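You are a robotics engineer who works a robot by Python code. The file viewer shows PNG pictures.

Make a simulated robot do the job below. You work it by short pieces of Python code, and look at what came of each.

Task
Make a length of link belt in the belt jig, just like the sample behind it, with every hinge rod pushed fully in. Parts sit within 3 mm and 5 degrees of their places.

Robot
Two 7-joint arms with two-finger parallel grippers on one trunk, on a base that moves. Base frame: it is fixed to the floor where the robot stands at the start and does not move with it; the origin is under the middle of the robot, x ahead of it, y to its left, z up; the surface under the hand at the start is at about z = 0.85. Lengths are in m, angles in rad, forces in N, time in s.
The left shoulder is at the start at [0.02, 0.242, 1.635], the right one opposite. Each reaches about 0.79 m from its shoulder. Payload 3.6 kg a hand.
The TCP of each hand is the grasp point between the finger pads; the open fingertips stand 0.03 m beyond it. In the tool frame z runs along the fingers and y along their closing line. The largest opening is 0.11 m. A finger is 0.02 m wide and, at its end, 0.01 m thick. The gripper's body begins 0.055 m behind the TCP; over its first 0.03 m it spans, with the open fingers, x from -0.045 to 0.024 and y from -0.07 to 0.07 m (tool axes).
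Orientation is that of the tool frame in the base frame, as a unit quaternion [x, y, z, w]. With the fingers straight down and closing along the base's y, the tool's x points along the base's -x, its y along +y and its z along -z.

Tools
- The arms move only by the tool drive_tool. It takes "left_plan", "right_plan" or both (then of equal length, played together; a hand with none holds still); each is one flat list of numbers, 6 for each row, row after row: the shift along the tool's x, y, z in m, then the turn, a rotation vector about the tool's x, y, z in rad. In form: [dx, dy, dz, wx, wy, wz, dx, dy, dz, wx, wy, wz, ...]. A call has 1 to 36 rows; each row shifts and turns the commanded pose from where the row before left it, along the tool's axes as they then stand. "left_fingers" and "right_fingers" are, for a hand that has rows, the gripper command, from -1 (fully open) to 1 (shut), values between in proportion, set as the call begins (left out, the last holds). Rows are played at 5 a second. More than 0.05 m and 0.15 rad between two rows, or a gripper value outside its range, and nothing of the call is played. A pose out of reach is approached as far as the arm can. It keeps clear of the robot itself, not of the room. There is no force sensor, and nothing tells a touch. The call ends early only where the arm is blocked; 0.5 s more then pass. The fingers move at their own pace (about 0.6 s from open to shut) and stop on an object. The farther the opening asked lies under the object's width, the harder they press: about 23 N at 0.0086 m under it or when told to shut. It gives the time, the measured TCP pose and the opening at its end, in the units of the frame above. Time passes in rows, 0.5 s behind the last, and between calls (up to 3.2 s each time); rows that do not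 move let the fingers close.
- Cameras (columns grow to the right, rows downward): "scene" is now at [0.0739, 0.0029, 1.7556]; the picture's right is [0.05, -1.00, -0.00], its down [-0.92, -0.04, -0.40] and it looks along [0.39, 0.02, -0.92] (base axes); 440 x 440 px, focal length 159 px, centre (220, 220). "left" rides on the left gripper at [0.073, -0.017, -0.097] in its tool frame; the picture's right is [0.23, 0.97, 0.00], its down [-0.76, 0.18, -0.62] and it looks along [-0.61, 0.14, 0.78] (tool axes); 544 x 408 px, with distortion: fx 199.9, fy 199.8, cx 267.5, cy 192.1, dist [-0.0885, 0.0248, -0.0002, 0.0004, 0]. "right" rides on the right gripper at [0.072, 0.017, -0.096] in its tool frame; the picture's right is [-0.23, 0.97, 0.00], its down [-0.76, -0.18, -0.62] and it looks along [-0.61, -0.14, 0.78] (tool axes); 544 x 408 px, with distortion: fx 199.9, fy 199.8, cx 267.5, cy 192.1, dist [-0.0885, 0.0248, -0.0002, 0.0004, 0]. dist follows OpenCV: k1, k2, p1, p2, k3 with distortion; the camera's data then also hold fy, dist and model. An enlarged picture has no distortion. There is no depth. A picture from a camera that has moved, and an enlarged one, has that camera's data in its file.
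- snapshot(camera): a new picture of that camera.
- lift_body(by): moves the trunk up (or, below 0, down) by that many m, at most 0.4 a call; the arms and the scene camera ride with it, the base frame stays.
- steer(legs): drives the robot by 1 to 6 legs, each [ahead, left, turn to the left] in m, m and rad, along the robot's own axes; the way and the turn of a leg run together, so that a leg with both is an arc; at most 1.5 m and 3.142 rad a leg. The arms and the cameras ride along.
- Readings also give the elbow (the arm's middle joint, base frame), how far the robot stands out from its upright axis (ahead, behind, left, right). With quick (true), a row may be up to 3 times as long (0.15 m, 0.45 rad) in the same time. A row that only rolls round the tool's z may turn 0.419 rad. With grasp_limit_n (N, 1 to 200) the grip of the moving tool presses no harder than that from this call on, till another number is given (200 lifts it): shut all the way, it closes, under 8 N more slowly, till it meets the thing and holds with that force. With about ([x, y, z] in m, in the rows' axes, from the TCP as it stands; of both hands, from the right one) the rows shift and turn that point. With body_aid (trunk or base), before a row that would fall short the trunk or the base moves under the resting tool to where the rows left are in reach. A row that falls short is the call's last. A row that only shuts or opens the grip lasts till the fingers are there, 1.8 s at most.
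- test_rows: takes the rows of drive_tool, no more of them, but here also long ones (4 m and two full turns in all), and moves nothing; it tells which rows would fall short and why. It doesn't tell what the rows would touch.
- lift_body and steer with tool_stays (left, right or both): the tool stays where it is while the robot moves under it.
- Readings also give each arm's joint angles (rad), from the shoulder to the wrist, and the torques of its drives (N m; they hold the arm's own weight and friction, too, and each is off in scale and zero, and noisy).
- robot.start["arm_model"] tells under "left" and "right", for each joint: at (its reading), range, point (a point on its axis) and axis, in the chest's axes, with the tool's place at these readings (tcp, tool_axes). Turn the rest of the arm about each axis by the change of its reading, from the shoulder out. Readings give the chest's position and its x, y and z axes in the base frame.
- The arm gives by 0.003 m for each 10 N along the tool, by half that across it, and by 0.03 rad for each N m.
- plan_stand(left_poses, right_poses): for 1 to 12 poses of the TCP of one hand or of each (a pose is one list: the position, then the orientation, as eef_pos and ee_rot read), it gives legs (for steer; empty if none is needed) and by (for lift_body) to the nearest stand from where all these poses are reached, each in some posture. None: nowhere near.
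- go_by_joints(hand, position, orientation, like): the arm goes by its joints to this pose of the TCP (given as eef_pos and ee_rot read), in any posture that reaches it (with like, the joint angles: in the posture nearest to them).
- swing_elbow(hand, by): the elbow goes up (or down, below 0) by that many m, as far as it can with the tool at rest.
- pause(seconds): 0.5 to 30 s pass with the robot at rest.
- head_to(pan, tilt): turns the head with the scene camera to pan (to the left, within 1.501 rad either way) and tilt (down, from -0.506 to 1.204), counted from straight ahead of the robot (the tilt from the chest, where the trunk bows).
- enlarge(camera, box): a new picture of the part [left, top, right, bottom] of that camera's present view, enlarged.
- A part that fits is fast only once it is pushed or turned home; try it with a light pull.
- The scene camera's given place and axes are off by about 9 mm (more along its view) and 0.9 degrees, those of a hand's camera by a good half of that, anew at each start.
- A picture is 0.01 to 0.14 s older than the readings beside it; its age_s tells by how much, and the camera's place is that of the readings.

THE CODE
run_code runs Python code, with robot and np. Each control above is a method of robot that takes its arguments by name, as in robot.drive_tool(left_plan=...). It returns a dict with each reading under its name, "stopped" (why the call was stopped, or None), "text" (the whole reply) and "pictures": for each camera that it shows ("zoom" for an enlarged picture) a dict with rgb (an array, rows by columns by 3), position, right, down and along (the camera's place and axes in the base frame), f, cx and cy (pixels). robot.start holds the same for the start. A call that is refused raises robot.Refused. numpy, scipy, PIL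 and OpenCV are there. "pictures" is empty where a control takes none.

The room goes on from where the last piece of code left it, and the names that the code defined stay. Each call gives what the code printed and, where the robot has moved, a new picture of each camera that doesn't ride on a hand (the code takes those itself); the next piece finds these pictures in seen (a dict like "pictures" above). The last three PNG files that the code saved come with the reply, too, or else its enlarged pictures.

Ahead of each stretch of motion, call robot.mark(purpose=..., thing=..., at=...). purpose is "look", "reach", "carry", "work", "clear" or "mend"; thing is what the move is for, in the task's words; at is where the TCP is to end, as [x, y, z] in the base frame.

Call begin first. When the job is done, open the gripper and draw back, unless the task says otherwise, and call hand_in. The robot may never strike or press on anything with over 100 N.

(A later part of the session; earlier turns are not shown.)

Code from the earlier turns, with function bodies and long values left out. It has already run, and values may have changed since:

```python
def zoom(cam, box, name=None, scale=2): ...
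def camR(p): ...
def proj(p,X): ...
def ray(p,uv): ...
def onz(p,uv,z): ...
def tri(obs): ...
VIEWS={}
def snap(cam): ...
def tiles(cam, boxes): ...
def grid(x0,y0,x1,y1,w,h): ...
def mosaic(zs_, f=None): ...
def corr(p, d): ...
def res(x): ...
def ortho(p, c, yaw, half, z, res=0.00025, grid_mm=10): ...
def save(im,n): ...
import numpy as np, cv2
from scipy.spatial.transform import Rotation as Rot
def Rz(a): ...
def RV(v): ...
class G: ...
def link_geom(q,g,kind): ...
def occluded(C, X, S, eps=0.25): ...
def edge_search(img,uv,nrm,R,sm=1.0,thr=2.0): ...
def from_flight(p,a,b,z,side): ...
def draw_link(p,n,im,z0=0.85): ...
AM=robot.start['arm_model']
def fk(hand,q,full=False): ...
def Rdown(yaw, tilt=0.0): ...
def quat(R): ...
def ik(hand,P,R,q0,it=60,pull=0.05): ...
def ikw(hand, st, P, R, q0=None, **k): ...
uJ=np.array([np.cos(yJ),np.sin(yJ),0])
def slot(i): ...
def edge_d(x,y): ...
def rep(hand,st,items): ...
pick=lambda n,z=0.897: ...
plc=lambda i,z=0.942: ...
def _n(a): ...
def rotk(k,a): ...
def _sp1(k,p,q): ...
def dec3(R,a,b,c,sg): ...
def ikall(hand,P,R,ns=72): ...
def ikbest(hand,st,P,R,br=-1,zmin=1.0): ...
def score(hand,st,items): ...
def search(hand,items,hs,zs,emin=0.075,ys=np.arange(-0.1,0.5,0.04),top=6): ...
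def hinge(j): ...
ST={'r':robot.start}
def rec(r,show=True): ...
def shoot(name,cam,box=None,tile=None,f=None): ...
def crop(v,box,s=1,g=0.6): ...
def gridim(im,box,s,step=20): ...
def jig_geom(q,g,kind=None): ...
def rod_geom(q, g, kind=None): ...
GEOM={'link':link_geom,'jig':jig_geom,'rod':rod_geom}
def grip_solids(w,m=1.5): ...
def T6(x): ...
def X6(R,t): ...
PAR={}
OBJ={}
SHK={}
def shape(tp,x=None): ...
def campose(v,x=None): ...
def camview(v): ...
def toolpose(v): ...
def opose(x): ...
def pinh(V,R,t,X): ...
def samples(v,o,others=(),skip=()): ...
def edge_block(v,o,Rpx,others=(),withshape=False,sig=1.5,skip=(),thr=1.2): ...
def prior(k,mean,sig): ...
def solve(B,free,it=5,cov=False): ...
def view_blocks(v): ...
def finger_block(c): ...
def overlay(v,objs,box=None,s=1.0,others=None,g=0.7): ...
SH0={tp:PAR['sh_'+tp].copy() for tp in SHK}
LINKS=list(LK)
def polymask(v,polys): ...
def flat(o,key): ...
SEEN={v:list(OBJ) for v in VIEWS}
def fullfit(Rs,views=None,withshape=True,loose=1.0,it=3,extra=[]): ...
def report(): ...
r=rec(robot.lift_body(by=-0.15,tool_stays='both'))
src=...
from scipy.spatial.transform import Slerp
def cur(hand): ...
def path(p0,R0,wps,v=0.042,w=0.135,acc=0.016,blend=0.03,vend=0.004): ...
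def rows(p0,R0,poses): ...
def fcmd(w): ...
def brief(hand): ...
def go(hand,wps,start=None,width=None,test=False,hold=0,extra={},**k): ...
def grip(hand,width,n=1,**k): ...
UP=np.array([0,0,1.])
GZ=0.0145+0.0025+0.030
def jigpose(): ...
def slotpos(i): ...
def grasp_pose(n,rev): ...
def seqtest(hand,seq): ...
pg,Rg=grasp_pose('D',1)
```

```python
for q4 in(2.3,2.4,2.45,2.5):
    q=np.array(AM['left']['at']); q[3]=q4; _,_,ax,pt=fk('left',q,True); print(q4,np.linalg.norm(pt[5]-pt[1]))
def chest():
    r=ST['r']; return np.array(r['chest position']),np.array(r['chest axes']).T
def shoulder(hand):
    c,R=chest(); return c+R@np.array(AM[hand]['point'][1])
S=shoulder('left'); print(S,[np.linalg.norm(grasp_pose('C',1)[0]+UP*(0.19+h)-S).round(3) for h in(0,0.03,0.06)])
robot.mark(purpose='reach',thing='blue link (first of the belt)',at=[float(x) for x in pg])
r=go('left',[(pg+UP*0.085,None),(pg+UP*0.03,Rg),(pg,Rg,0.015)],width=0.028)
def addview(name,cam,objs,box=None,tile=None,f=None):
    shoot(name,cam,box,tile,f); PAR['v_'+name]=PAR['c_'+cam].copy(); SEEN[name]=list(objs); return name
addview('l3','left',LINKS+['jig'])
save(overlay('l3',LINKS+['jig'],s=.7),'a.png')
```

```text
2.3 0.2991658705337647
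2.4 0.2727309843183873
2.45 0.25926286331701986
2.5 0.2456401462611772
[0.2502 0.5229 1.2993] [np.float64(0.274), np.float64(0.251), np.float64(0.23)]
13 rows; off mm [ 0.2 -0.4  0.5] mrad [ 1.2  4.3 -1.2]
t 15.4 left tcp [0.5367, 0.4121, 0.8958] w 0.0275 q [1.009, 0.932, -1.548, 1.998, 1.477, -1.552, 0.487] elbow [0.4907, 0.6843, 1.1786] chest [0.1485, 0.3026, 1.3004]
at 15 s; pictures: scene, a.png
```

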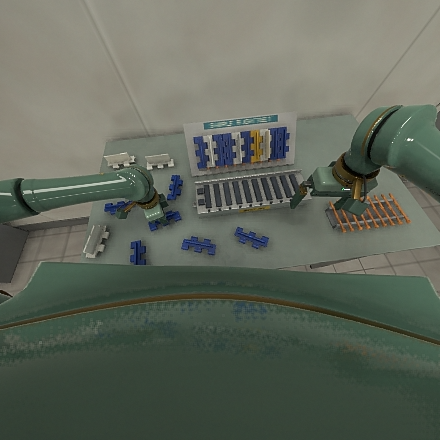

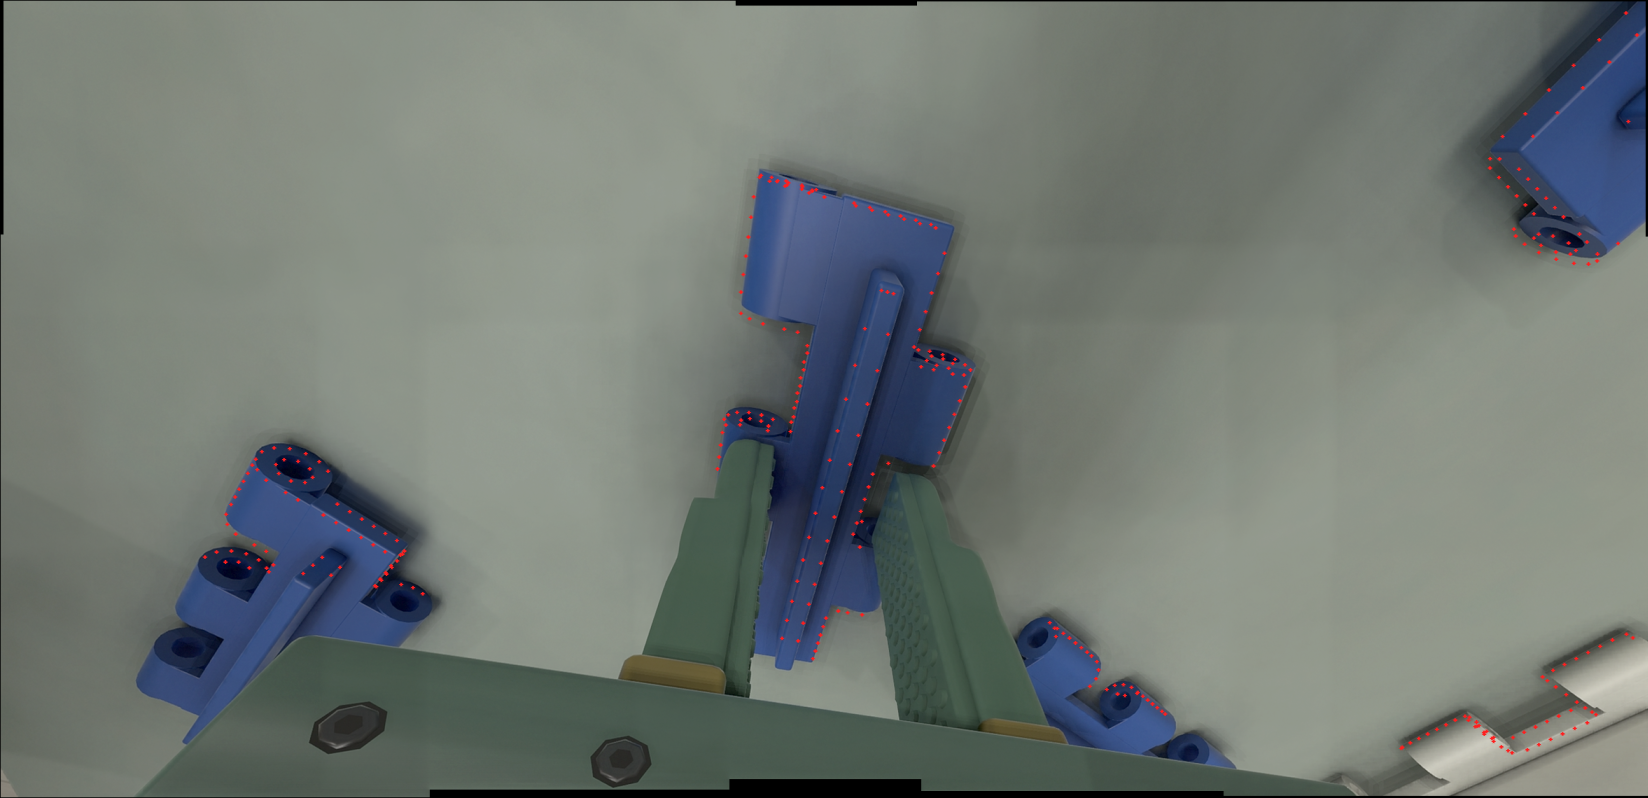

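```python
s_=open('vis.py').read().replace("zt=2*r; zb","zt=2*r-q['dt']; zb").replace("g.line([x,sd*pw,zt],[x,sd*P,zt],2,'neck')","g.line([x,sd*pw,zt],[x,sd*P,zt],2,'x')")
open('vis.py','w').write(s_); exec(s_); GEOM['link']=link_geom
SHK['link'].append('dt'); PAR['sh_link']=np.r_[PAR['sh_link'],0.1]; SH0['link']=np.r_[SH0['link'],0.]
def setsh(tp,**k):
    for a,b in k.items(): PAR['sh_'+tp][SHK[tp].index(a)]=b; SH0[tp][SHK[tp].index(a)]=b
setsh('jig',p2=-63.0,ph1=7.5,w0=60.3); setsh('rod',lh=7.6)
def localize(v,objs=None,Rs=(16,10,6,4),free_obj=(),obj_sig=None,skip=(),others=None):
    objs=objs or SEEN[v]; o0={o:PAR['o_'+o].copy() for o in free_obj}
    for R in Rs:
        B=view_blocks(v); E=[]
        for o in objs:
            b=edge_block(v,o,R,SEEN[v] if others is None else others,skip=skip)
            if b: E.append(b)
        for o in free_obj: B.append(prior('o_'+o,o0[o],(obj_sig or {}).get(o,[.003,.003,.002,.03,.03,.03])))
        sd=solve(B+E,['v_'+v]+['o_'+o for o in free_obj],it=3,cov=True)
    for b in E:
        r=b['f'](*[PAR[k] for k in b['keys']])/b['w']; b['med']=np.median(abs(r))
    print(v,'fit:',' '.join('%s:%d/%.2f'%(b['o'],len(b['m']),b['med']) for b in E)); return sd
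localize('l3')
sd,E=fullfit([5,4,3]); report()
def intool(v,o):
    Rt,tt=toolpose(v); Ro,to=opose(PAR['o_'+o]); return Rt.T@Ro,Rt.T@(to-tt)
Rr,tr=intool('l3','D'); print('link in tool',tr*1000,Rr.round(4))
```

```text
l3 fit: B:73/0.86 E:42/0.48 W2:49/0.55 F:32/0.41 D:142/0.94
R 5 n 18390 median |r| px 0.262 <1px 0.83
R 4 n 18208 median |r| px 0.245 <1px 0.86
R 3 n 17972 median |r| px 0.229 <1px 0.88
link {'P': 38.05, 'W': 119.17, 'rk': 7.32, 'pw': 10.7, 'tp': 5.32, 'tn': 4.0, 'gap': 0.73, 'fl': 99.26, 'ft': 4.36, 'hw': 44.06, 'hb': 13.88, 'hy': 13.74, 'rb': 3.67, 'dt': 0.14}
jig {'P': 38.1, 'rl': 49.85, 'rw': 11.07, 'rt': 8.03, 'h1': 4.48, 'h2': 7.61, 'p0': -65.97, 'p1': -60.13, 'p2': -62.95, 'ph': 12.45, 'ph1': 9.03, 'pw': 3.85, 'bx0': 13.5, 'bx1': 34.45, 'by0': 184.57, 'by1': 208.17, 'bh': 11.29, 'e0': -213.97, 'e1': 214.56, 'fx': -65.74, 'w0': 60.3, 'w1': 60.39, 'w2': 67.86, 'wh': 12.96}
rod {'rr': 3.36, 'rh': 5.8, 'lh': 7.58, 'L': 118.0}
tz [0.8486] +- [0.0009]
rack [0.8741] +- [0.0009]
fing [ 0.0002 -0.0004 -0.    ] +- [0.0003 0.0001 0.0005]
m_left [ 0.0657 -0.0186 -0.0899 -0.572  -0.4522  1.2909] +- [0.0004 0.0002 0.0008 0.0012 0.0012 0.0011]
m_right [ 0.0814  0.0219 -0.1028 -0.4753 -0.5959  1.7255] +- [0.0005 0.0003 0.0009 0.0014 0.0014 0.0012]
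c_left [-0.0036 -0.      0.0103 -0.0032  0.0004  0.0028] +- [0.0005 0.0006 0.0009 0.0007 0.0009 0.001 ]
c_right [ 0.0026 -0.0029 -0.0127  0.006   0.0019  0.0022] +- [0.0006 0.0007 0.001  0.0008 0.0009 0.001 ]
c_scene [ 0.0027 -0.002   0.0098  0.0095 -0.0164  0.0135] +- [0.0009 0.0012 0.0013 0.0012 0.0009 0.0011]
o_jig [ 0.529   0.0613  0.8937 -0.1739  0.0001 -0.0001] +- [0.0004 0.0003 0.0009 0.001  0.0002 0.0003]
s0 cam dev mm/mrad [ 0.2  -0.13  0.16] [-0.1 -0.2  0.1] 
l0 cam dev mm/mrad [-0.88 -0.18  0.11] [0.2 0.4 0.8] ('tcp-read', array([ 0.33, -0.29,  0.91]))
r0 cam dev mm/mrad [-0.37 -0.4  -0.63] [0.2 0.2 1.1] ('tcp-read', array([0.19, 0.  , 0.11]))
s1 cam dev mm/mrad [-0.02  0.1  -0.07] [ 0.1  0.1 -0.1] 
l1 cam dev mm/mrad [-0.72  0.14  0.6 ] [-0.3  0.4  0.2] ('tcp-read', array([-0.53, -0.21,  0.12]))
r1 cam dev mm/mrad [0.55 0.86 0.  ] [ 0.3 -0.6 -0.4] ('tcp-read', array([ 1.08,  0.25, -0.94]))
s2 cam dev mm/mrad [-0.1   0.05 -0.1 ] [ 0.1 -0.  -0. ] 
l2 cam dev mm/mrad [ 0.99  0.2  -0.95] [-0.5  0.9 -1. ] ('tcp-read', array([-0.15, -0.02, -0.19]))
r2 cam dev mm/mrad [-0.11 -0.5   0.63] [-0.5  0.5 -0.7] ('tcp-read', array([-0.47,  0.17,  0.91]))
l3 cam dev mm/mrad [-0.22 -0.83  0.2 ] [-1.3 -1.2  0. ] ('tcp-read', array([ 0.25,  0.8 , -0.87]))
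link in tool [-0.7903 -0.2909 46.3506] [[ 1.     -0.0022  0.0018]
 [-0.0022 -1.     -0.0023]
 [ 0.0018  0.0023 -1.    ]]
at 15 s; pictures: none, as the robot has not moved
```

```python
robot.mark(purpose='reach',thing='blue link (first of the belt)',at=[float(x) for x in pg])
r=grip('left',0.0)
LOOSE=[n for n in LINKS if n!='D']; PLACED=[]
PAR['o_D0']=PAR['o_D'].copy(); OBJ['D0']=OBJ['D']; LINKS.append('D0')
for v in SEEN: SEEN[v]=['D0' if o=='D' else o for o in SEEN[v]]
addview('l4','left',LOOSE+['D','jig']); localize('l4',free_obj=['D'],Rs=(10,6,4,3))
Rr,tr=intool('l4','D'); print('link in tool',tr*1000,Rr.round(4)); print(toolpose('l4')[1],toolpose('l3')[1],PAR['o_D']-PAR['o_D0'])
save(overlay('l4',['D'],box=[850,180,1550,1050],s=1.2),'a.png'); del SEEN['l4']
```

```text
t 15.9 left tcp [0.5363, 0.4136, 0.8956] w 0.0041 q [1.007, 0.937, -1.548, 2.009, 1.466, -1.55, 0.49] elbow [0.4889, 0.6848, 1.1769] chest [0.1486, 0.3025, 1.3004]
l4 fit: B:70/0.43 E:46/0.41 W2:51/0.44 F:54/0.33 D:110/0.61
link in tool [-1.5053  0.2428 46.7882] [[ 1.      0.0017 -0.0015]
 [ 0.0016 -0.9999 -0.0152]
 [-0.0015  0.0152 -0.9999]]
[0.5362 0.4141 0.8954] [0.537  0.4129 0.8949] [ 0.0002  0.0004  0.0001 -0.0044 -0.0187 -0.0001]
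at 16 s; pictures: scene, a.png
```

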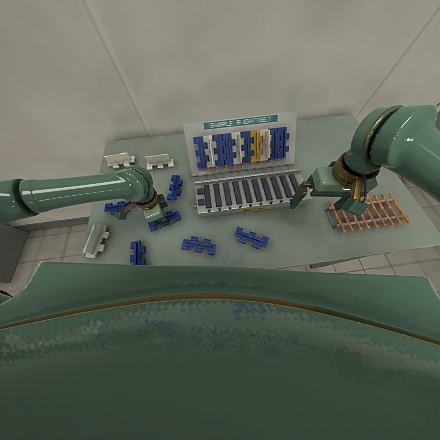

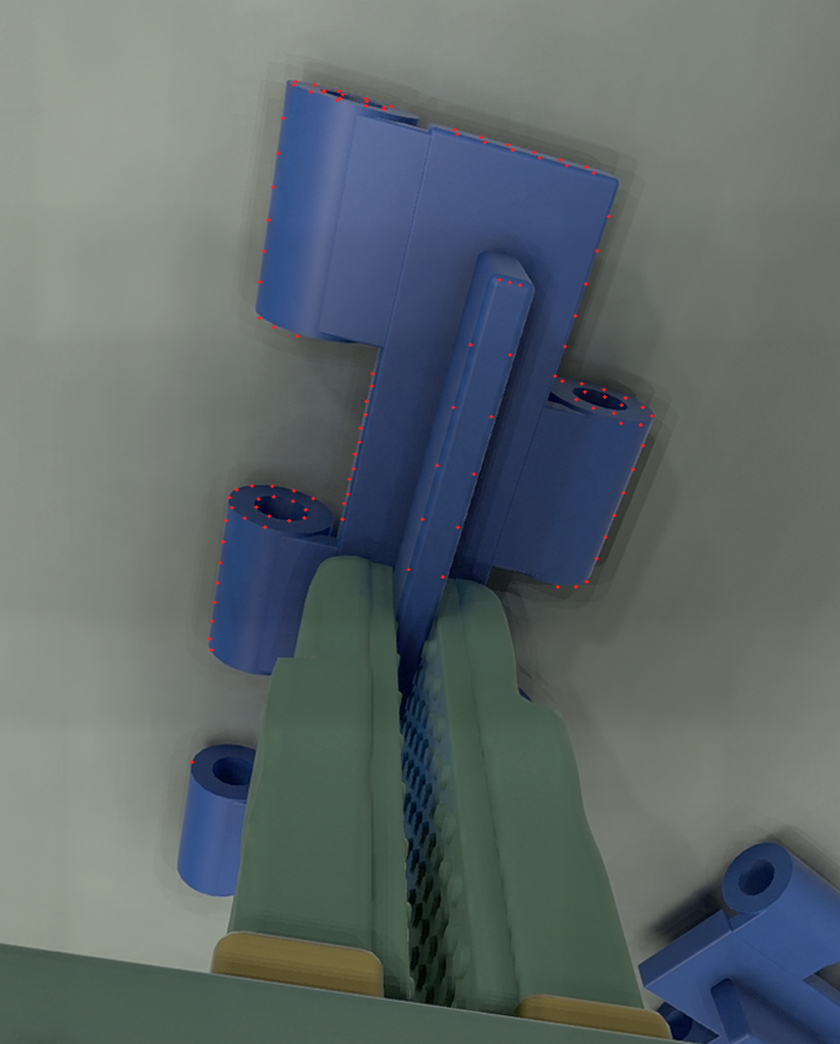

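```python
def grip_solids(w,m=1.0):
    g=G(None,True); w=w*500
    for s in(-1,1):
        g.boxs(-10-m,10+m,s*(w-m*0.7),s*(w+10+m),3,30+m); g.boxs(-10-m,10+m,s*(w-m*0.7),s*(w+13+m),-60,13); g.boxs(-12-m,12+m,s*(w-m),s*(w+14+m),-80,-38)
    g.boxs(-45,25+m,-90,90,-130,-53+m)
    return g.S
HELD={}
def held_block(v,o,rel,sig):
    V=VIEWS[v]; R0=camR(V); Rr,tr=rel; sig=np.array(sig)
    def f(xv,xm,xo):
        Rc=R0@RV(xv[3:]); tc=V['position']+R0@xv[:3]; Rm,tm=T6(xm); Rt=Rc@Rm.T; tt=tc-Rt@tm; Ro,to=opose(xo)
        return np.r_[Rt.T@(to-tt)-tr,Rot.from_matrix(Rt.T@Ro@Rr.T).as_rotvec()]/sig
    return dict(f=f,keys=['v_'+v,'m_'+V['cam'],'o_'+o])
def setpose(o,R,t):
    y=np.arctan2(R[1,0],R[0,0]); rv=Rot.from_matrix(Rz(-y)@R).as_rotvec(); y+=rv[2]; rv=Rot.from_matrix(Rz(-y)@R).as_rotvec()
    PAR['o_'+o]=np.r_[t,y,rv[0],rv[1]]
def fitview(v,held=None,rel=None,hsig=[.002,.0004,.001,.002,.01,.003],Rs=(14,9,6,4,3),free=(),fsig=[.0007,.0007,.0002,.005,.001,.001],quiet=False):
    o0={o:PAR['o_'+o].copy() for o in free}
    if held:
        Rt,tt=toolpose(v); setpose(held,Rt@rel[0],tt+Rt@rel[1])
    for k,R in enumerate(Rs):
        B=view_blocks(v); E=[]
        for o in SEEN[v]:
            b=edge_block(v,o,min(R,7) if o==held else R,SEEN[v])
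            if b: E.append(b)
        fr=[o for o in free if k>=1]
        for o in fr: B.append(prior('o_'+o,o0[o],fsig))
        if held: B.append(held_block(v,held,rel,hsig))
        solve(B+E,['v_'+v]+['o_'+o for o in fr]+(['o_'+held] if held else []),it=3)
    if not quiet: print(v,'fit:',' '.join('%s:%d/%.2f'%(b['o'],len(b['m']),np.median(abs(b['f'](*[PAR[k] for k in b['keys']])/b['w']))) for b in E),'| tcp-read',((toolpose(v)[1]-VIEWS[v]['read'].get(VIEWS[v]['cam']+'_eef_pos'))*1000).round(1) if VIEWS[v]['cam']!='scene' else '')
    if held: return intool(v,held)
def showrel(rel,nom):
    print(' in hand mm',(rel[1]*1000).round(2),'mrad',(Rot.from_matrix(rel[0]@nom.T).as_rotvec()*1000).round(1))
def injig(o,i):
    Rj,tj=jigpose(); Ro,to=opose(PAR['o_'+o]); return Rj.T@(to-slotpos(i))*1000,Rot.from_matrix(Rj.T@Ro).as_rotvec()*1000
NOM={0:np.diag([-1.,1,-1]),1:np.diag([1.,-1,-1])}
SEEN['l4']=LOOSE+['D','jig']; rel=fitview('l4','D',(NOM[1],np.array([-.001,0,.0465]))); showrel(rel,NOM[1]); del SEEN['l4']
def place_pose(i,rel,h,dx=-0.0001,dy=0):
    Rj,tj=jigpose(); Rj=Rz(PAR['o_jig'][3]); Rt=Rj@rel[0].T; return slotpos(i)+Rj@[dx,dy,h]-Rt@rel[1],Rt
ph,Rp=place_pose(1,rel,0.018); Rt,tt=toolpose('l4')
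robot.mark(purpose='carry',thing='blue link to place 1 of the belt jig',at=[float(x) for x in place_pose(1,rel,0)[0]])
r=go('left',[(tt+UP*0.03,Rt),(np.r_[tt[:2],0.99],None),(np.r_[ph[:2],0.99],Rp),(ph,Rp,0.015)],start=(tt,Rt))
addview('l5','left',LOOSE+['D','jig']); rel=fitview('l5','D',rel); showrel(rel,NOM[1]); print('in jig',*injig('D',1))
save(overlay('l5',['D','jig'],box=[500,50,1900,1050],s=1.1),'a.png')
```

```text
l4 fit: B:81/0.46 E:46/0.43 W2:52/0.44 F:69/0.37 D:144/0.34 | tcp-read [-0.1  0.5 -0.2]
 in hand mm [-1.43  0.13 46.76] mrad [ 0.1 -1.2  0.9]
19 rows; off mm [ 1.4 -2.3 -1.3] mrad [2.5 3.  2.7]
t 20.1 left tcp [0.5613, 0.2277, 0.9572] w 0.0041 q [1.175, 0.389, -1.445, 1.634, 1.742, -1.874, -1.138] elbow [0.536, 0.5184, 1.1697] chest [0.1488, 0.3023, 1.3003]
l5 fit: C:16/0.44 F:60/1.15 D:144/0.51 jig:567/0.35 | tcp-read [0.9 0.5 0.5]
 in hand mm [-1.47  0.09 46.86] mrad [ 0.  -4.5 -0.8]
in jig [ 2.2699 -1.2277 17.1105] [2.0147 6.3774 6.0142]
at 20 s; pictures: scene, a.png
```

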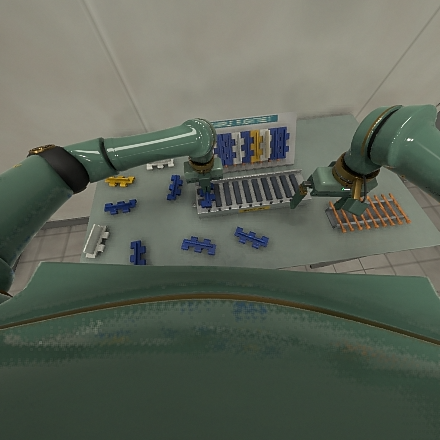

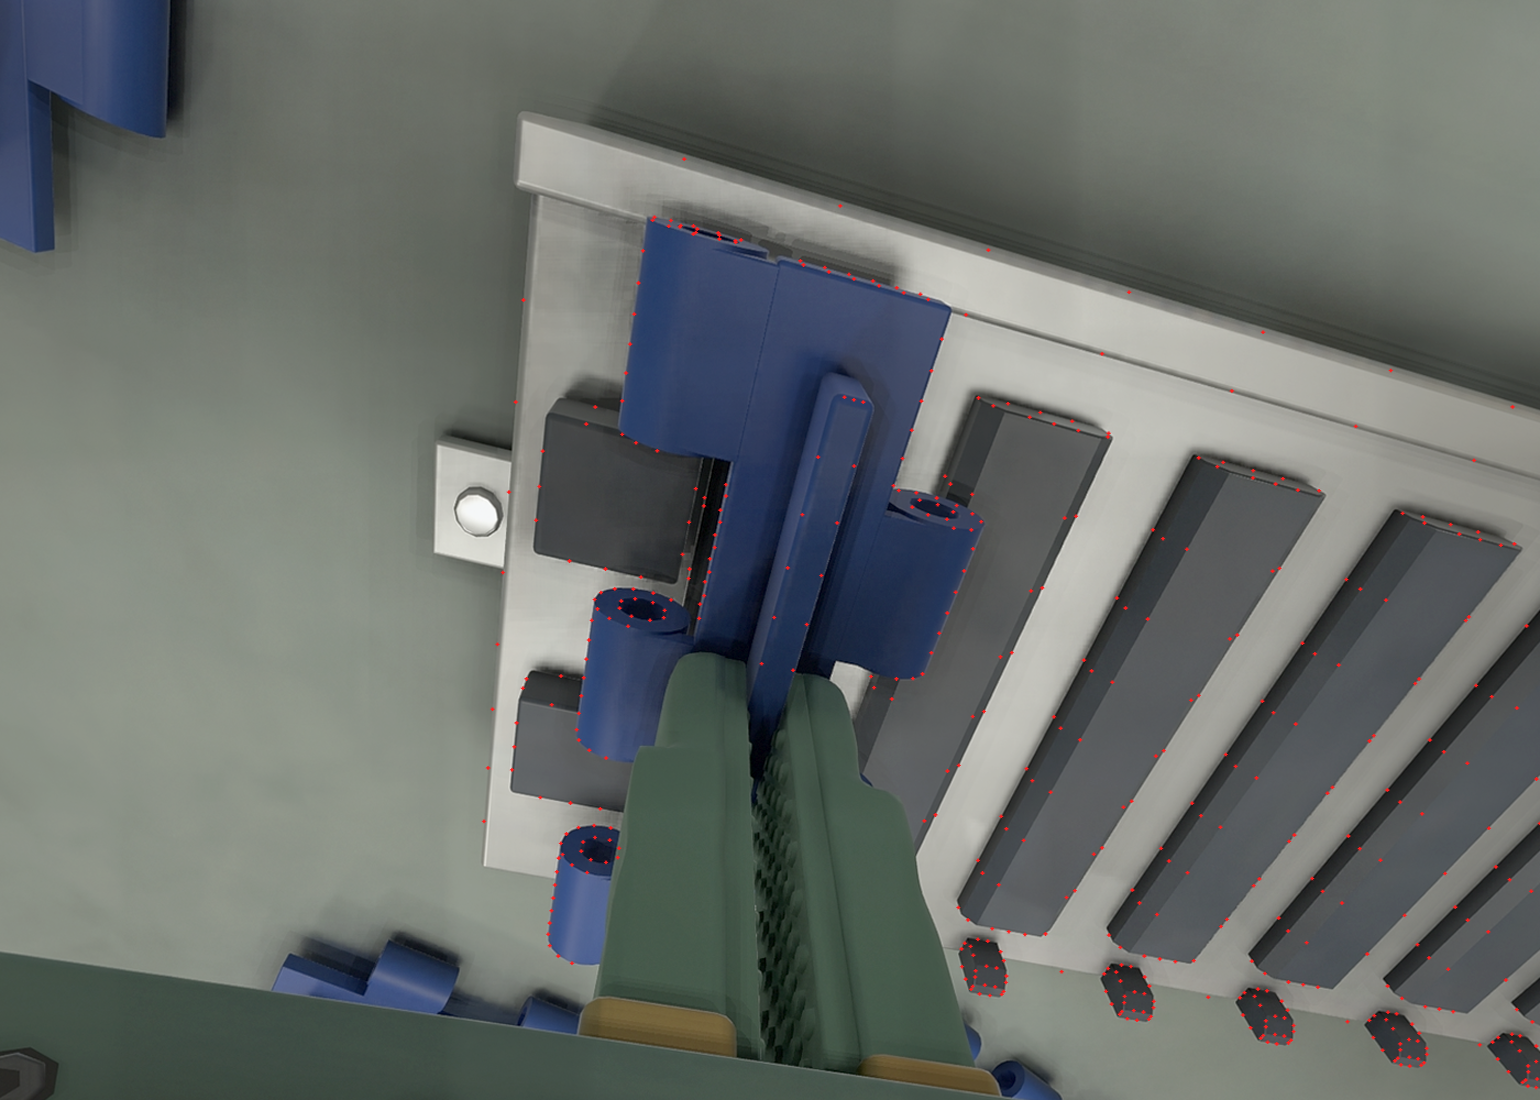

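```python
CMD={}
def step_to(v,pt,Rt_new,hand='left',via=None,n=None,width=None,**k):
    Rt,tt=toolpose(v); wps=[(pt,Rt_new,0.008)] if via is None else [(via,Rt_new,0.008),(pt,Rt_new,0.008)]
    return go(hand,wps,start=(tt,Rt),width=width,blend=0.003,**k)
del SEEN['l5']
pt,Rp=place_pose(1,rel,0.0145)
r=step_to('l5',pt,Rp)
JB=[110,0,440,235]
addview('l6','left',['D','jig'],box=JB); rel=fitview('l6','D',rel); showrel(rel,NOM[1]); print('in jig',*injig('D',1)); del SEEN['l6']
```

```text
1 rows; off mm [-1.9 -0.2  0.7] mrad [ 0.3 -1.5 -3.5]
t 20.6 left tcp [0.5579, 0.2298, 0.9558] w 0.0041 q [1.166, 0.396, -1.449, 1.651, 1.724, -1.868, -1.138] elbow [0.5351, 0.5184, 1.1665] chest [0.1488, 0.3025, 1.3003]
l6 fit: D:144/0.60 jig:286/0.26 | tcp-read [ 1.5  0.2 -0.8]
 in hand mm [-1.46  0.11 46.81] mrad [-0.  -8.9 -1.2]
in jig [-0.2968 -0.0434 14.5053] [-0.0058  1.644  -2.2697]
at 21 s; pictures: scene, 260_zoom.png, 261_zoom.png, 262_zoom.png
```

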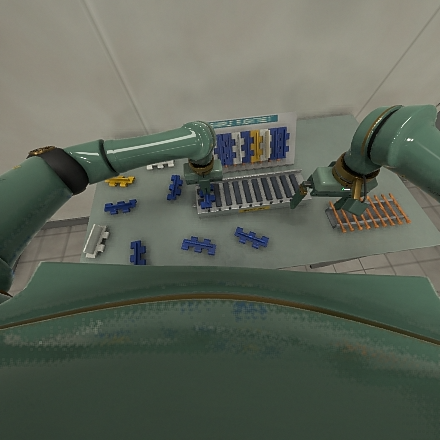

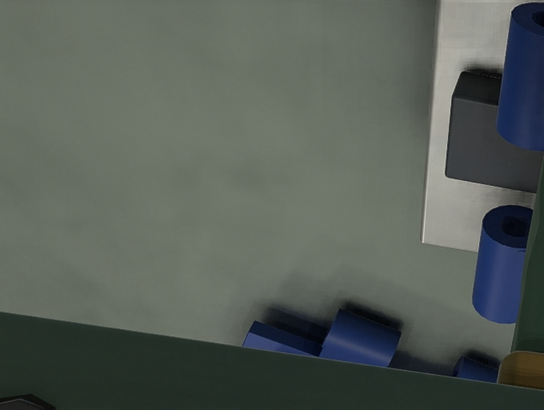

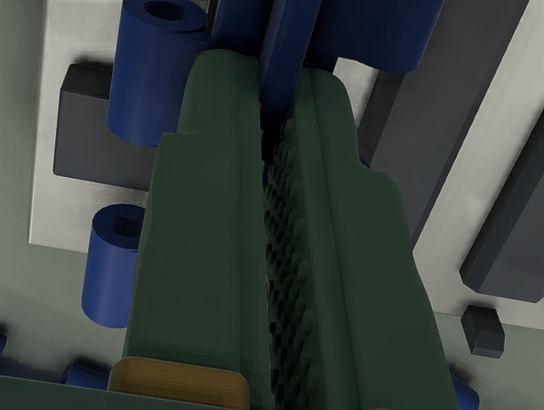

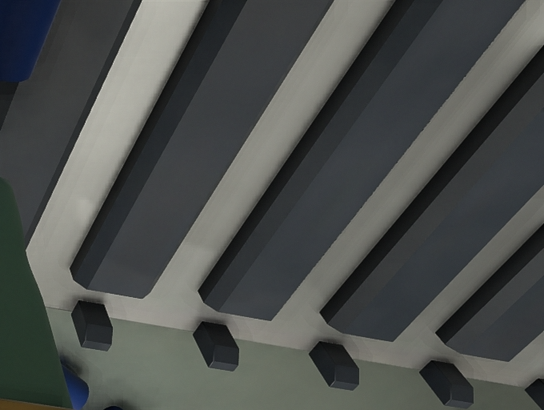

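```python
Rt,tt=toolpose('l6')
r=step_to('l6',tt-UP*0.0145+uJ*0.0001,Rt)
addview('l7','left',['D','jig'],box=JB); rel=fitview('l7','D',rel); showrel(rel,NOM[1]); print('in jig',*injig('D',1))
save(overlay('l7',['D','jig'],s=0.9),'a.png'); del SEEN['l7']
```

```text
2 rows; off mm [ 0.1 -1.1 -0.5] mrad [ 2.8  3.  -0.9]
t 21.5 left tcp [0.5596, 0.2289, 0.94] w 0.0041 q [1.119, 0.384, -1.426, 1.618, 1.679, -1.861, -1.169] elbow [0.5306, 0.5172, 1.1518] chest [0.1487, 0.303, 1.3003]
l7 fit: D:113/0.40 jig:212/0.26 | tcp-read [0.4 1.1 0.5]
 in hand mm [-1.05  0.08 46.09] mrad [-0.6 -3.1 -1.5]
in jig [0.5805 0.0705 0.6572] [ 0.1134 -1.5464 -1.9266]
at 21 s; pictures: scene, a.png
```

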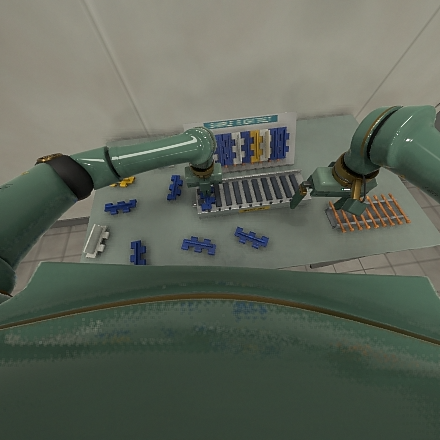

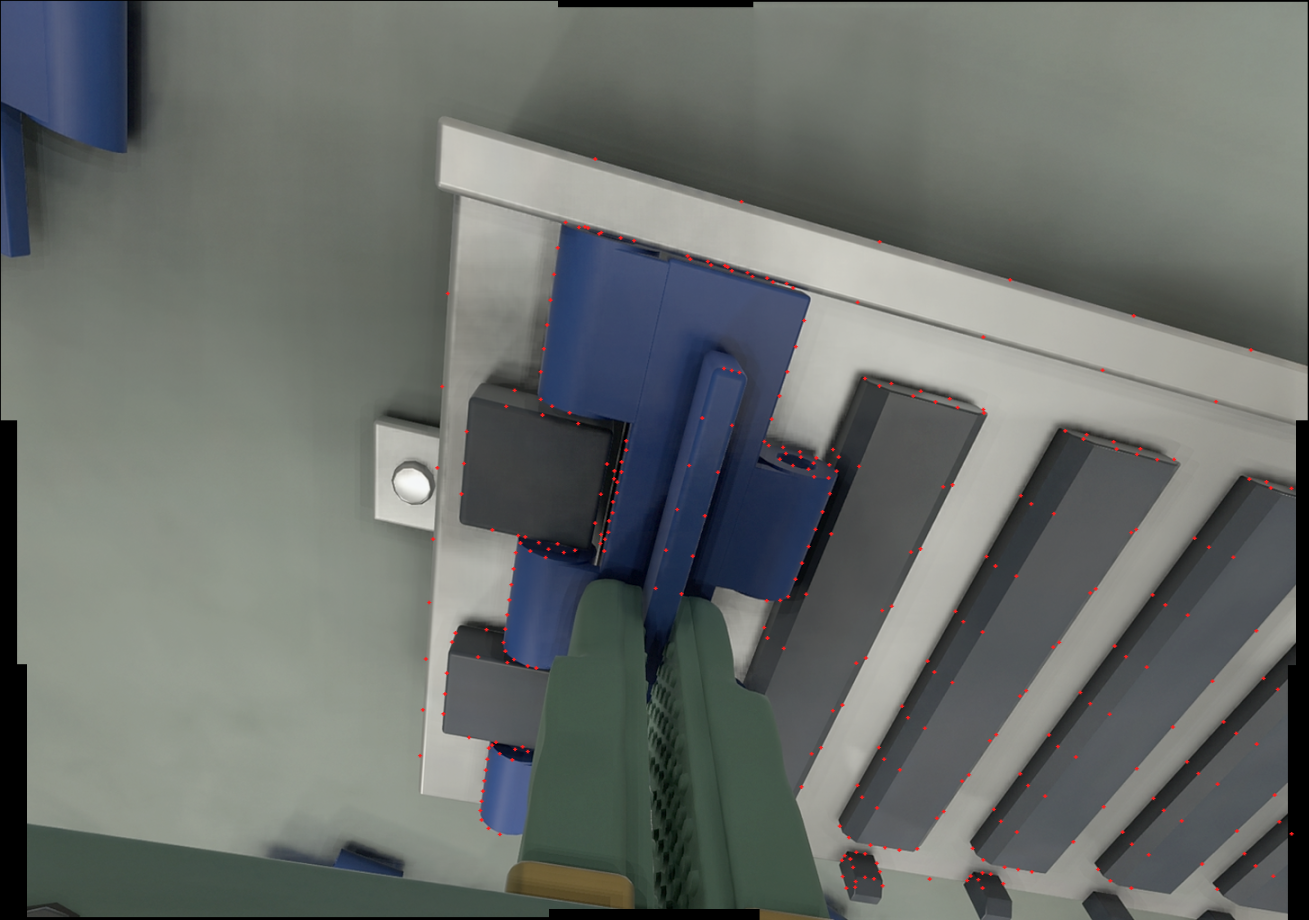

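```python
robot.mark(purpose='clear',thing='blue link in place 1',at=[float(x) for x in cur('left')[0]+UP*0.04])
r=grip('left',0.024)
addview('l8','left',['D','jig'],box=JB); fitview('l8',free=['D'],fsig=[.001,.001,.001,.01,.01,.01],Rs=(8,6,4,3)); print('in jig',*injig('D',1))
save(overlay('l8',['D','jig'],s=0.9),'a.png')
PLACED.append('D'); SLOT={'D':1}; SEEN8=SEEN.pop('l8')
pg,Rg=grasp_pose('W3',1); Rt,tt=toolpose('l8')
robot.mark(purpose='reach',thing='white link (second of the belt)',at=[float(x) for x in pg])
r=go('left',[(tt+UP*0.025,Rt),(np.r_[tt[:2],0.985],None),(np.r_[pg[:2],0.985],Rg),(pg,Rg,0.02)],start=(tt,Rt),blend=0.02)
addview('l9','left',LOOSE+['jig']); fitview('l9'); showrel(intool('l9','W3'),NOM[1])
save(overlay('l9',['W3'],s=0.6),'b.png')
```

```text
t 22.2 left tcp [0.5586, 0.2284, 0.9392] w 0.0238 q [1.117, 0.384, -1.428, 1.62, 1.679, -1.861, -1.168] elbow [0.5306, 0.5172, 1.1518] chest [0.1487, 0.3031, 1.3003]
l8 fit: D:126/0.31 jig:178/0.41 | tcp-read [0.1 1.7 0.9]
in jig [0.2893 0.0175 0.499 ] [-14.5834   5.3032  -3.4532]
18 rows; off mm [ 0.8 -0.3 -1.2] mrad [-2.   0.4  3.7]
t 26.1 left tcp [0.5252, 0.6561, 0.8944] w 0.0239 q [0.726, 1.581, -1.457, 2.009, 1.438, -1.004, -2.3] elbow [0.375, 0.8096, 1.2793] chest [0.1486, 0.3032, 1.3003]
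l9 fit: C:103/1.69 W3:110/1.49 | tcp-read [-0.9 -0.5 -1.4]
 in hand mm [-0.29 -0.88 44.4 ] mrad [ 0.7 -2.8  0.2]
at 26 s; pictures: scene, a.png, b.png
```

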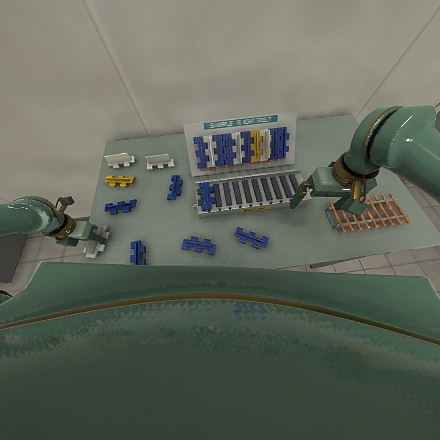

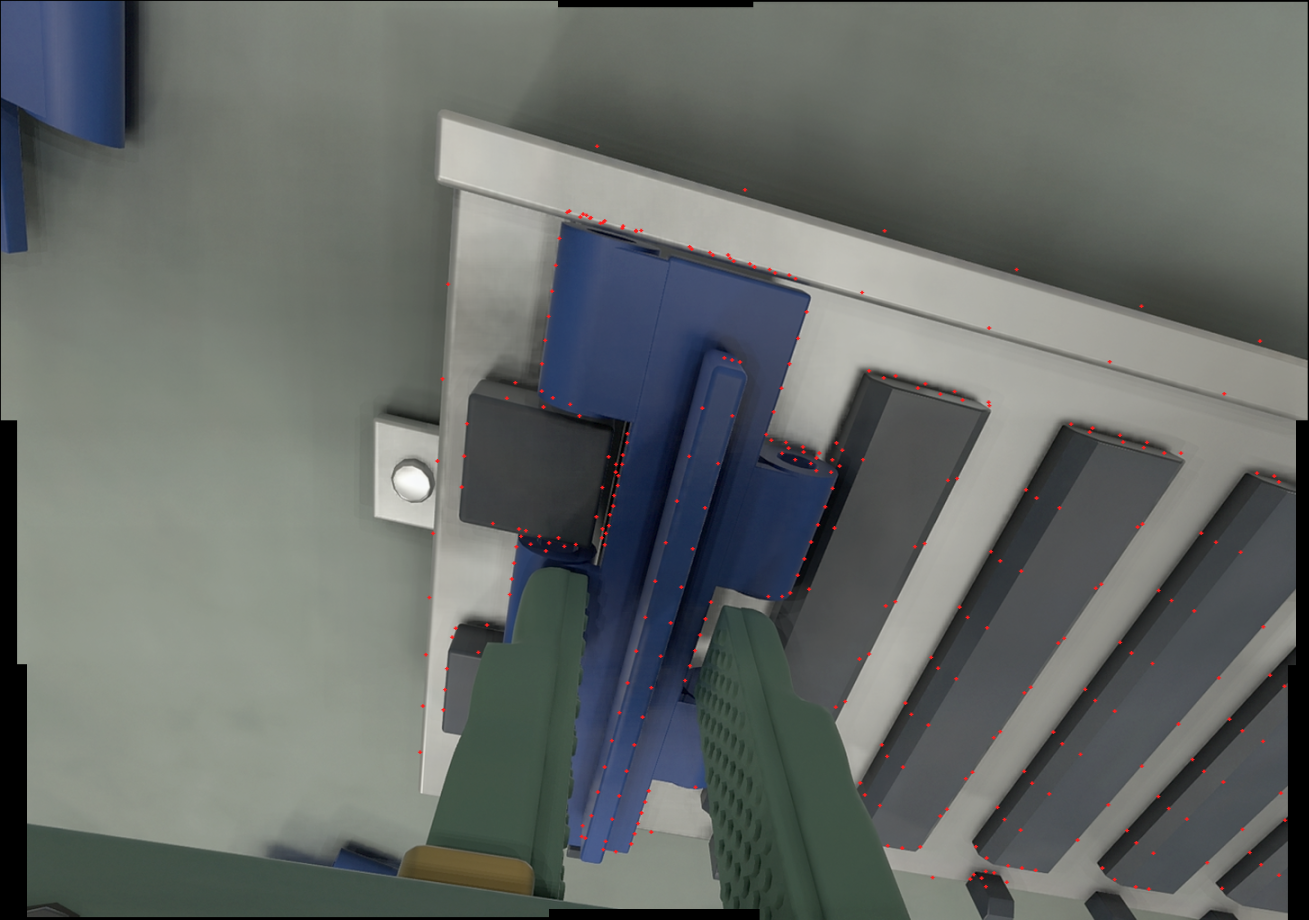

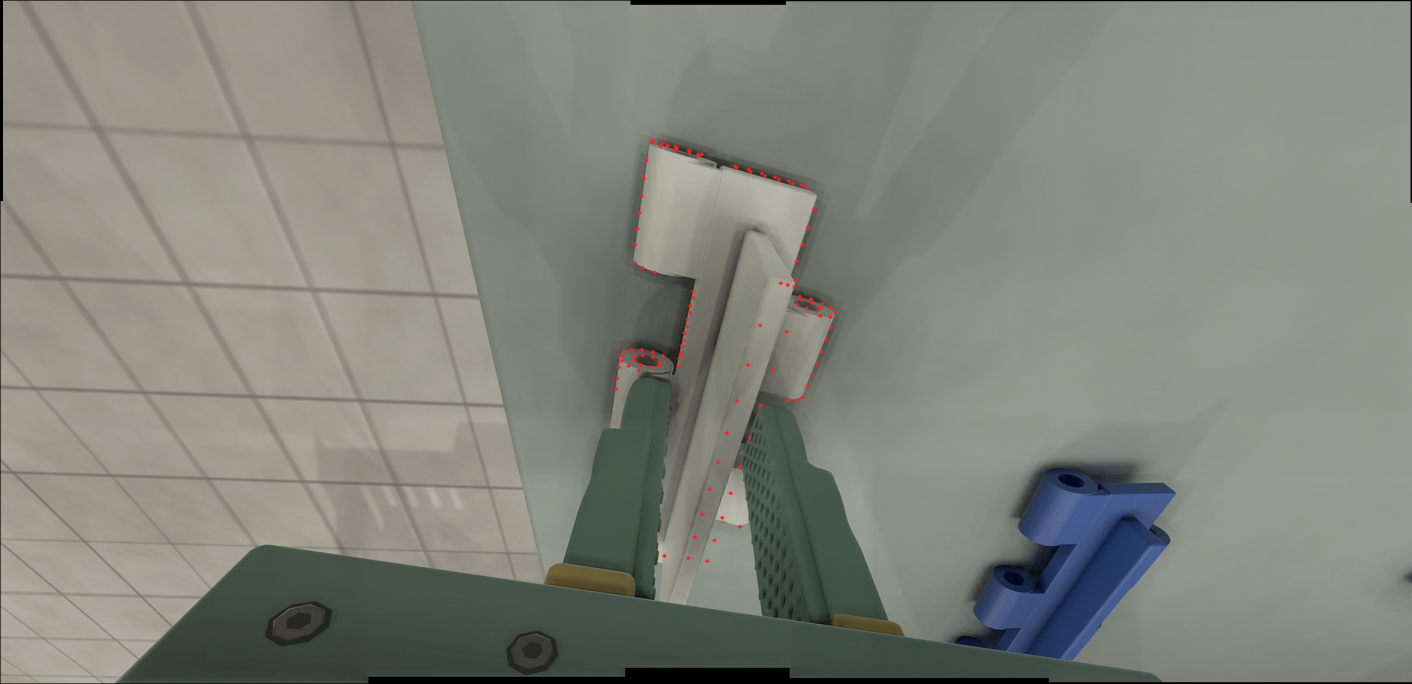

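```python
src=r'''
def gradimg(V):
    if 'gx' not in V:
        if 'g' not in V: V['g']=(255*(V['rgb']/255.)**0.7).astype(np.uint8)
        b=cv2.GaussianBlur(V['g'].astype(np.float32),(0,0),1.6)
        V['gx']=cv2.Sobel(b,cv2.CV_32F,1,0,ksize=3)/8; V['gy']=cv2.Sobel(b,cv2.CV_32F,0,1,ksize=3)/8
    return V['gx'],V['gy']
def escore(V,uv,n):
    gx,gy=gradimg(V); m=uv.astype(np.float32)
    a=cv2.remap(gx,m[...,0],m[...,1],cv2.INTER_LINEAR); b=cv2.remap(gy,m[...,0],m[...,1],cv2.INTER_LINEAR)
    g=np.linalg.norm(a*n[...,0:1]+b*n[...,1:2],axis=-1); return np.sqrt(np.minimum(g,12))
def coarse(v,objs,move='cam',rng=(0.003,0.003,0.003),st=0.0005,axes=None):
    """grid search over a shift of the camera (or of the parts) for the best edge score"""
    V=VIEWS[v]; Rc,tc=campose(v); X=[];N=[]
    for o in objs:
        s=samples(v,o,SEEN[v])
        if s is None: continue
        Ro,to=opose(PAR['o_'+o]); X.append(s['P']@Ro.T+to); N.append(s['n'])
    if not X: return
    X=np.vstack(X); N=np.vstack(N); axes=np.eye(3) if axes is None else axes
    # give each edge direction an even say
    an=(np.arctan2(N[:,1],N[:,0])%np.pi/np.pi*6).astype(int)%6; wt=1/np.sqrt(np.bincount(an,minlength=6)[an]+15)
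    g=[np.arange(-r,r+1e-9,st) if r>0 else np.zeros(1) for r in rng]; D=np.stack(np.meshgrid(*g,indexing='ij'),-1).reshape(-1,3); Dw=D@axes.T
    Y=((X[None]-tc)+Dw[:,None])@Rc; uv=np.stack([V['f']*Y[...,0]/Y[...,2]+V['cx'],V['f']*Y[...,1]/Y[...,2]+V['cy']],-1)
    sc=(escore(V,uv,N[None])*wt).sum(1)/wt.sum(); sc-=0.03*((D/np.maximum(rng,1e-9))**2).sum(1); d=Dw[sc.argmax()]
    if move=='cam': PAR['v_'+v][:3]-=camR(V).T@d
    else:
        for o in objs: PAR['o_'+o][:3]+=d
    return d
def fitview(v,held=None,rel=None,hsig=[.002,.0004,.001,.002,.01,.003],Rs=(9,6,4,3,3),free=(),fsig=[.0007,.0007,.0002,.005,.001,.001],quiet=False,anchor=None,rng=0.003):
    V=VIEWS[v]; o0={o:PAR['o_'+o].copy() for o in free}; solve(view_blocks(v),['v_'+v],it=2)
    def put():
        if held: Rt,tt=toolpose(v); setpose(held,Rt@rel[0],tt+Rt@rel[1])
    put(); fixed=anchor or [o for o in SEEN[v] if o!=held]
    if fixed: coarse(v,fixed,rng=(rng,)*3)
    put()
    if held: coarse(v,[held],'obj',rng=(0.002,0.0005,0.001),st=0.00025,axes=toolpose(v)[0])
    for k,R in enumerate(Rs):
        B=view_blocks(v); E=[]
        for o in SEEN[v]:
            b=edge_block(v,o,min(R,6) if o==held else R,SEEN[v])
            if b: E.append(b)
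        for o in free: B.append(prior('o_'+o,o0[o],fsig))
        if held: B.append(held_block(v,held,rel,hsig))
        solve(B+E,['v_'+v]+['o_'+o for o in free]+(['o_'+held] if held else []),it=3)
    if not quiet: print(v,'fit:',' '.join('%s:%d/%d/%.2f'%(b['o'],len(b['m']),b['ntot'],np.median(abs(b['f'](*[PAR[k] for k in b['keys']])/b['w']))) for b in E),'| tcp-read',((toolpose(v)[1]-V['read'].get(V['cam']+'_eef_pos'))*1000).round(1) if V['cam']!='scene' else '')
    V.pop('gx',None); V.pop('gy',None)
    if held: return intool(v,held)
'''
open('ba2.py','w').write(src); exec(src)
def seat(o,i,dx=0,dy=0): PAR['o_'+o]=np.r_[slotpos(i)+Rz(PAR['o_jig'][3])@[dx,dy,0],PAR['o_jig'][3],0,0]
SEEN['l8']=SEEN8; seat('D',1)
fitview('l8',free=['D'],fsig=[.001,.001,.001,.01,.003,.003]); print('in jig',*injig('D',1))
save(overlay('l8',['D','jig'],s=0.9),'a.png')
fitview('l9',free=['W3','C'],fsig=[.002,.002,.0003,.01,.001,.001]); showrel(intool('l9','W3'),NOM[1])
save(overlay('l9',['W3'],box=[900,200,1500,1050],s=1.2),'b.png')
```

```text
l8 fit: D:134/135/0.75 jig:179/184/0.31 | tcp-read [0.8 1.6 0.9]
in jig [0.1104 0.2473 0.622 ] [-2.5285 -0.2064 -4.3738]
l9 fit: C:118/119/0.43 W3:86/120/1.13 | tcp-read [-0.   0.6  0. ]
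 in hand mm [-0.72  2.49 45.92] mrad [ 2.2 -1.8 -2.9]
at 26 s; pictures: a.png, b.png
```

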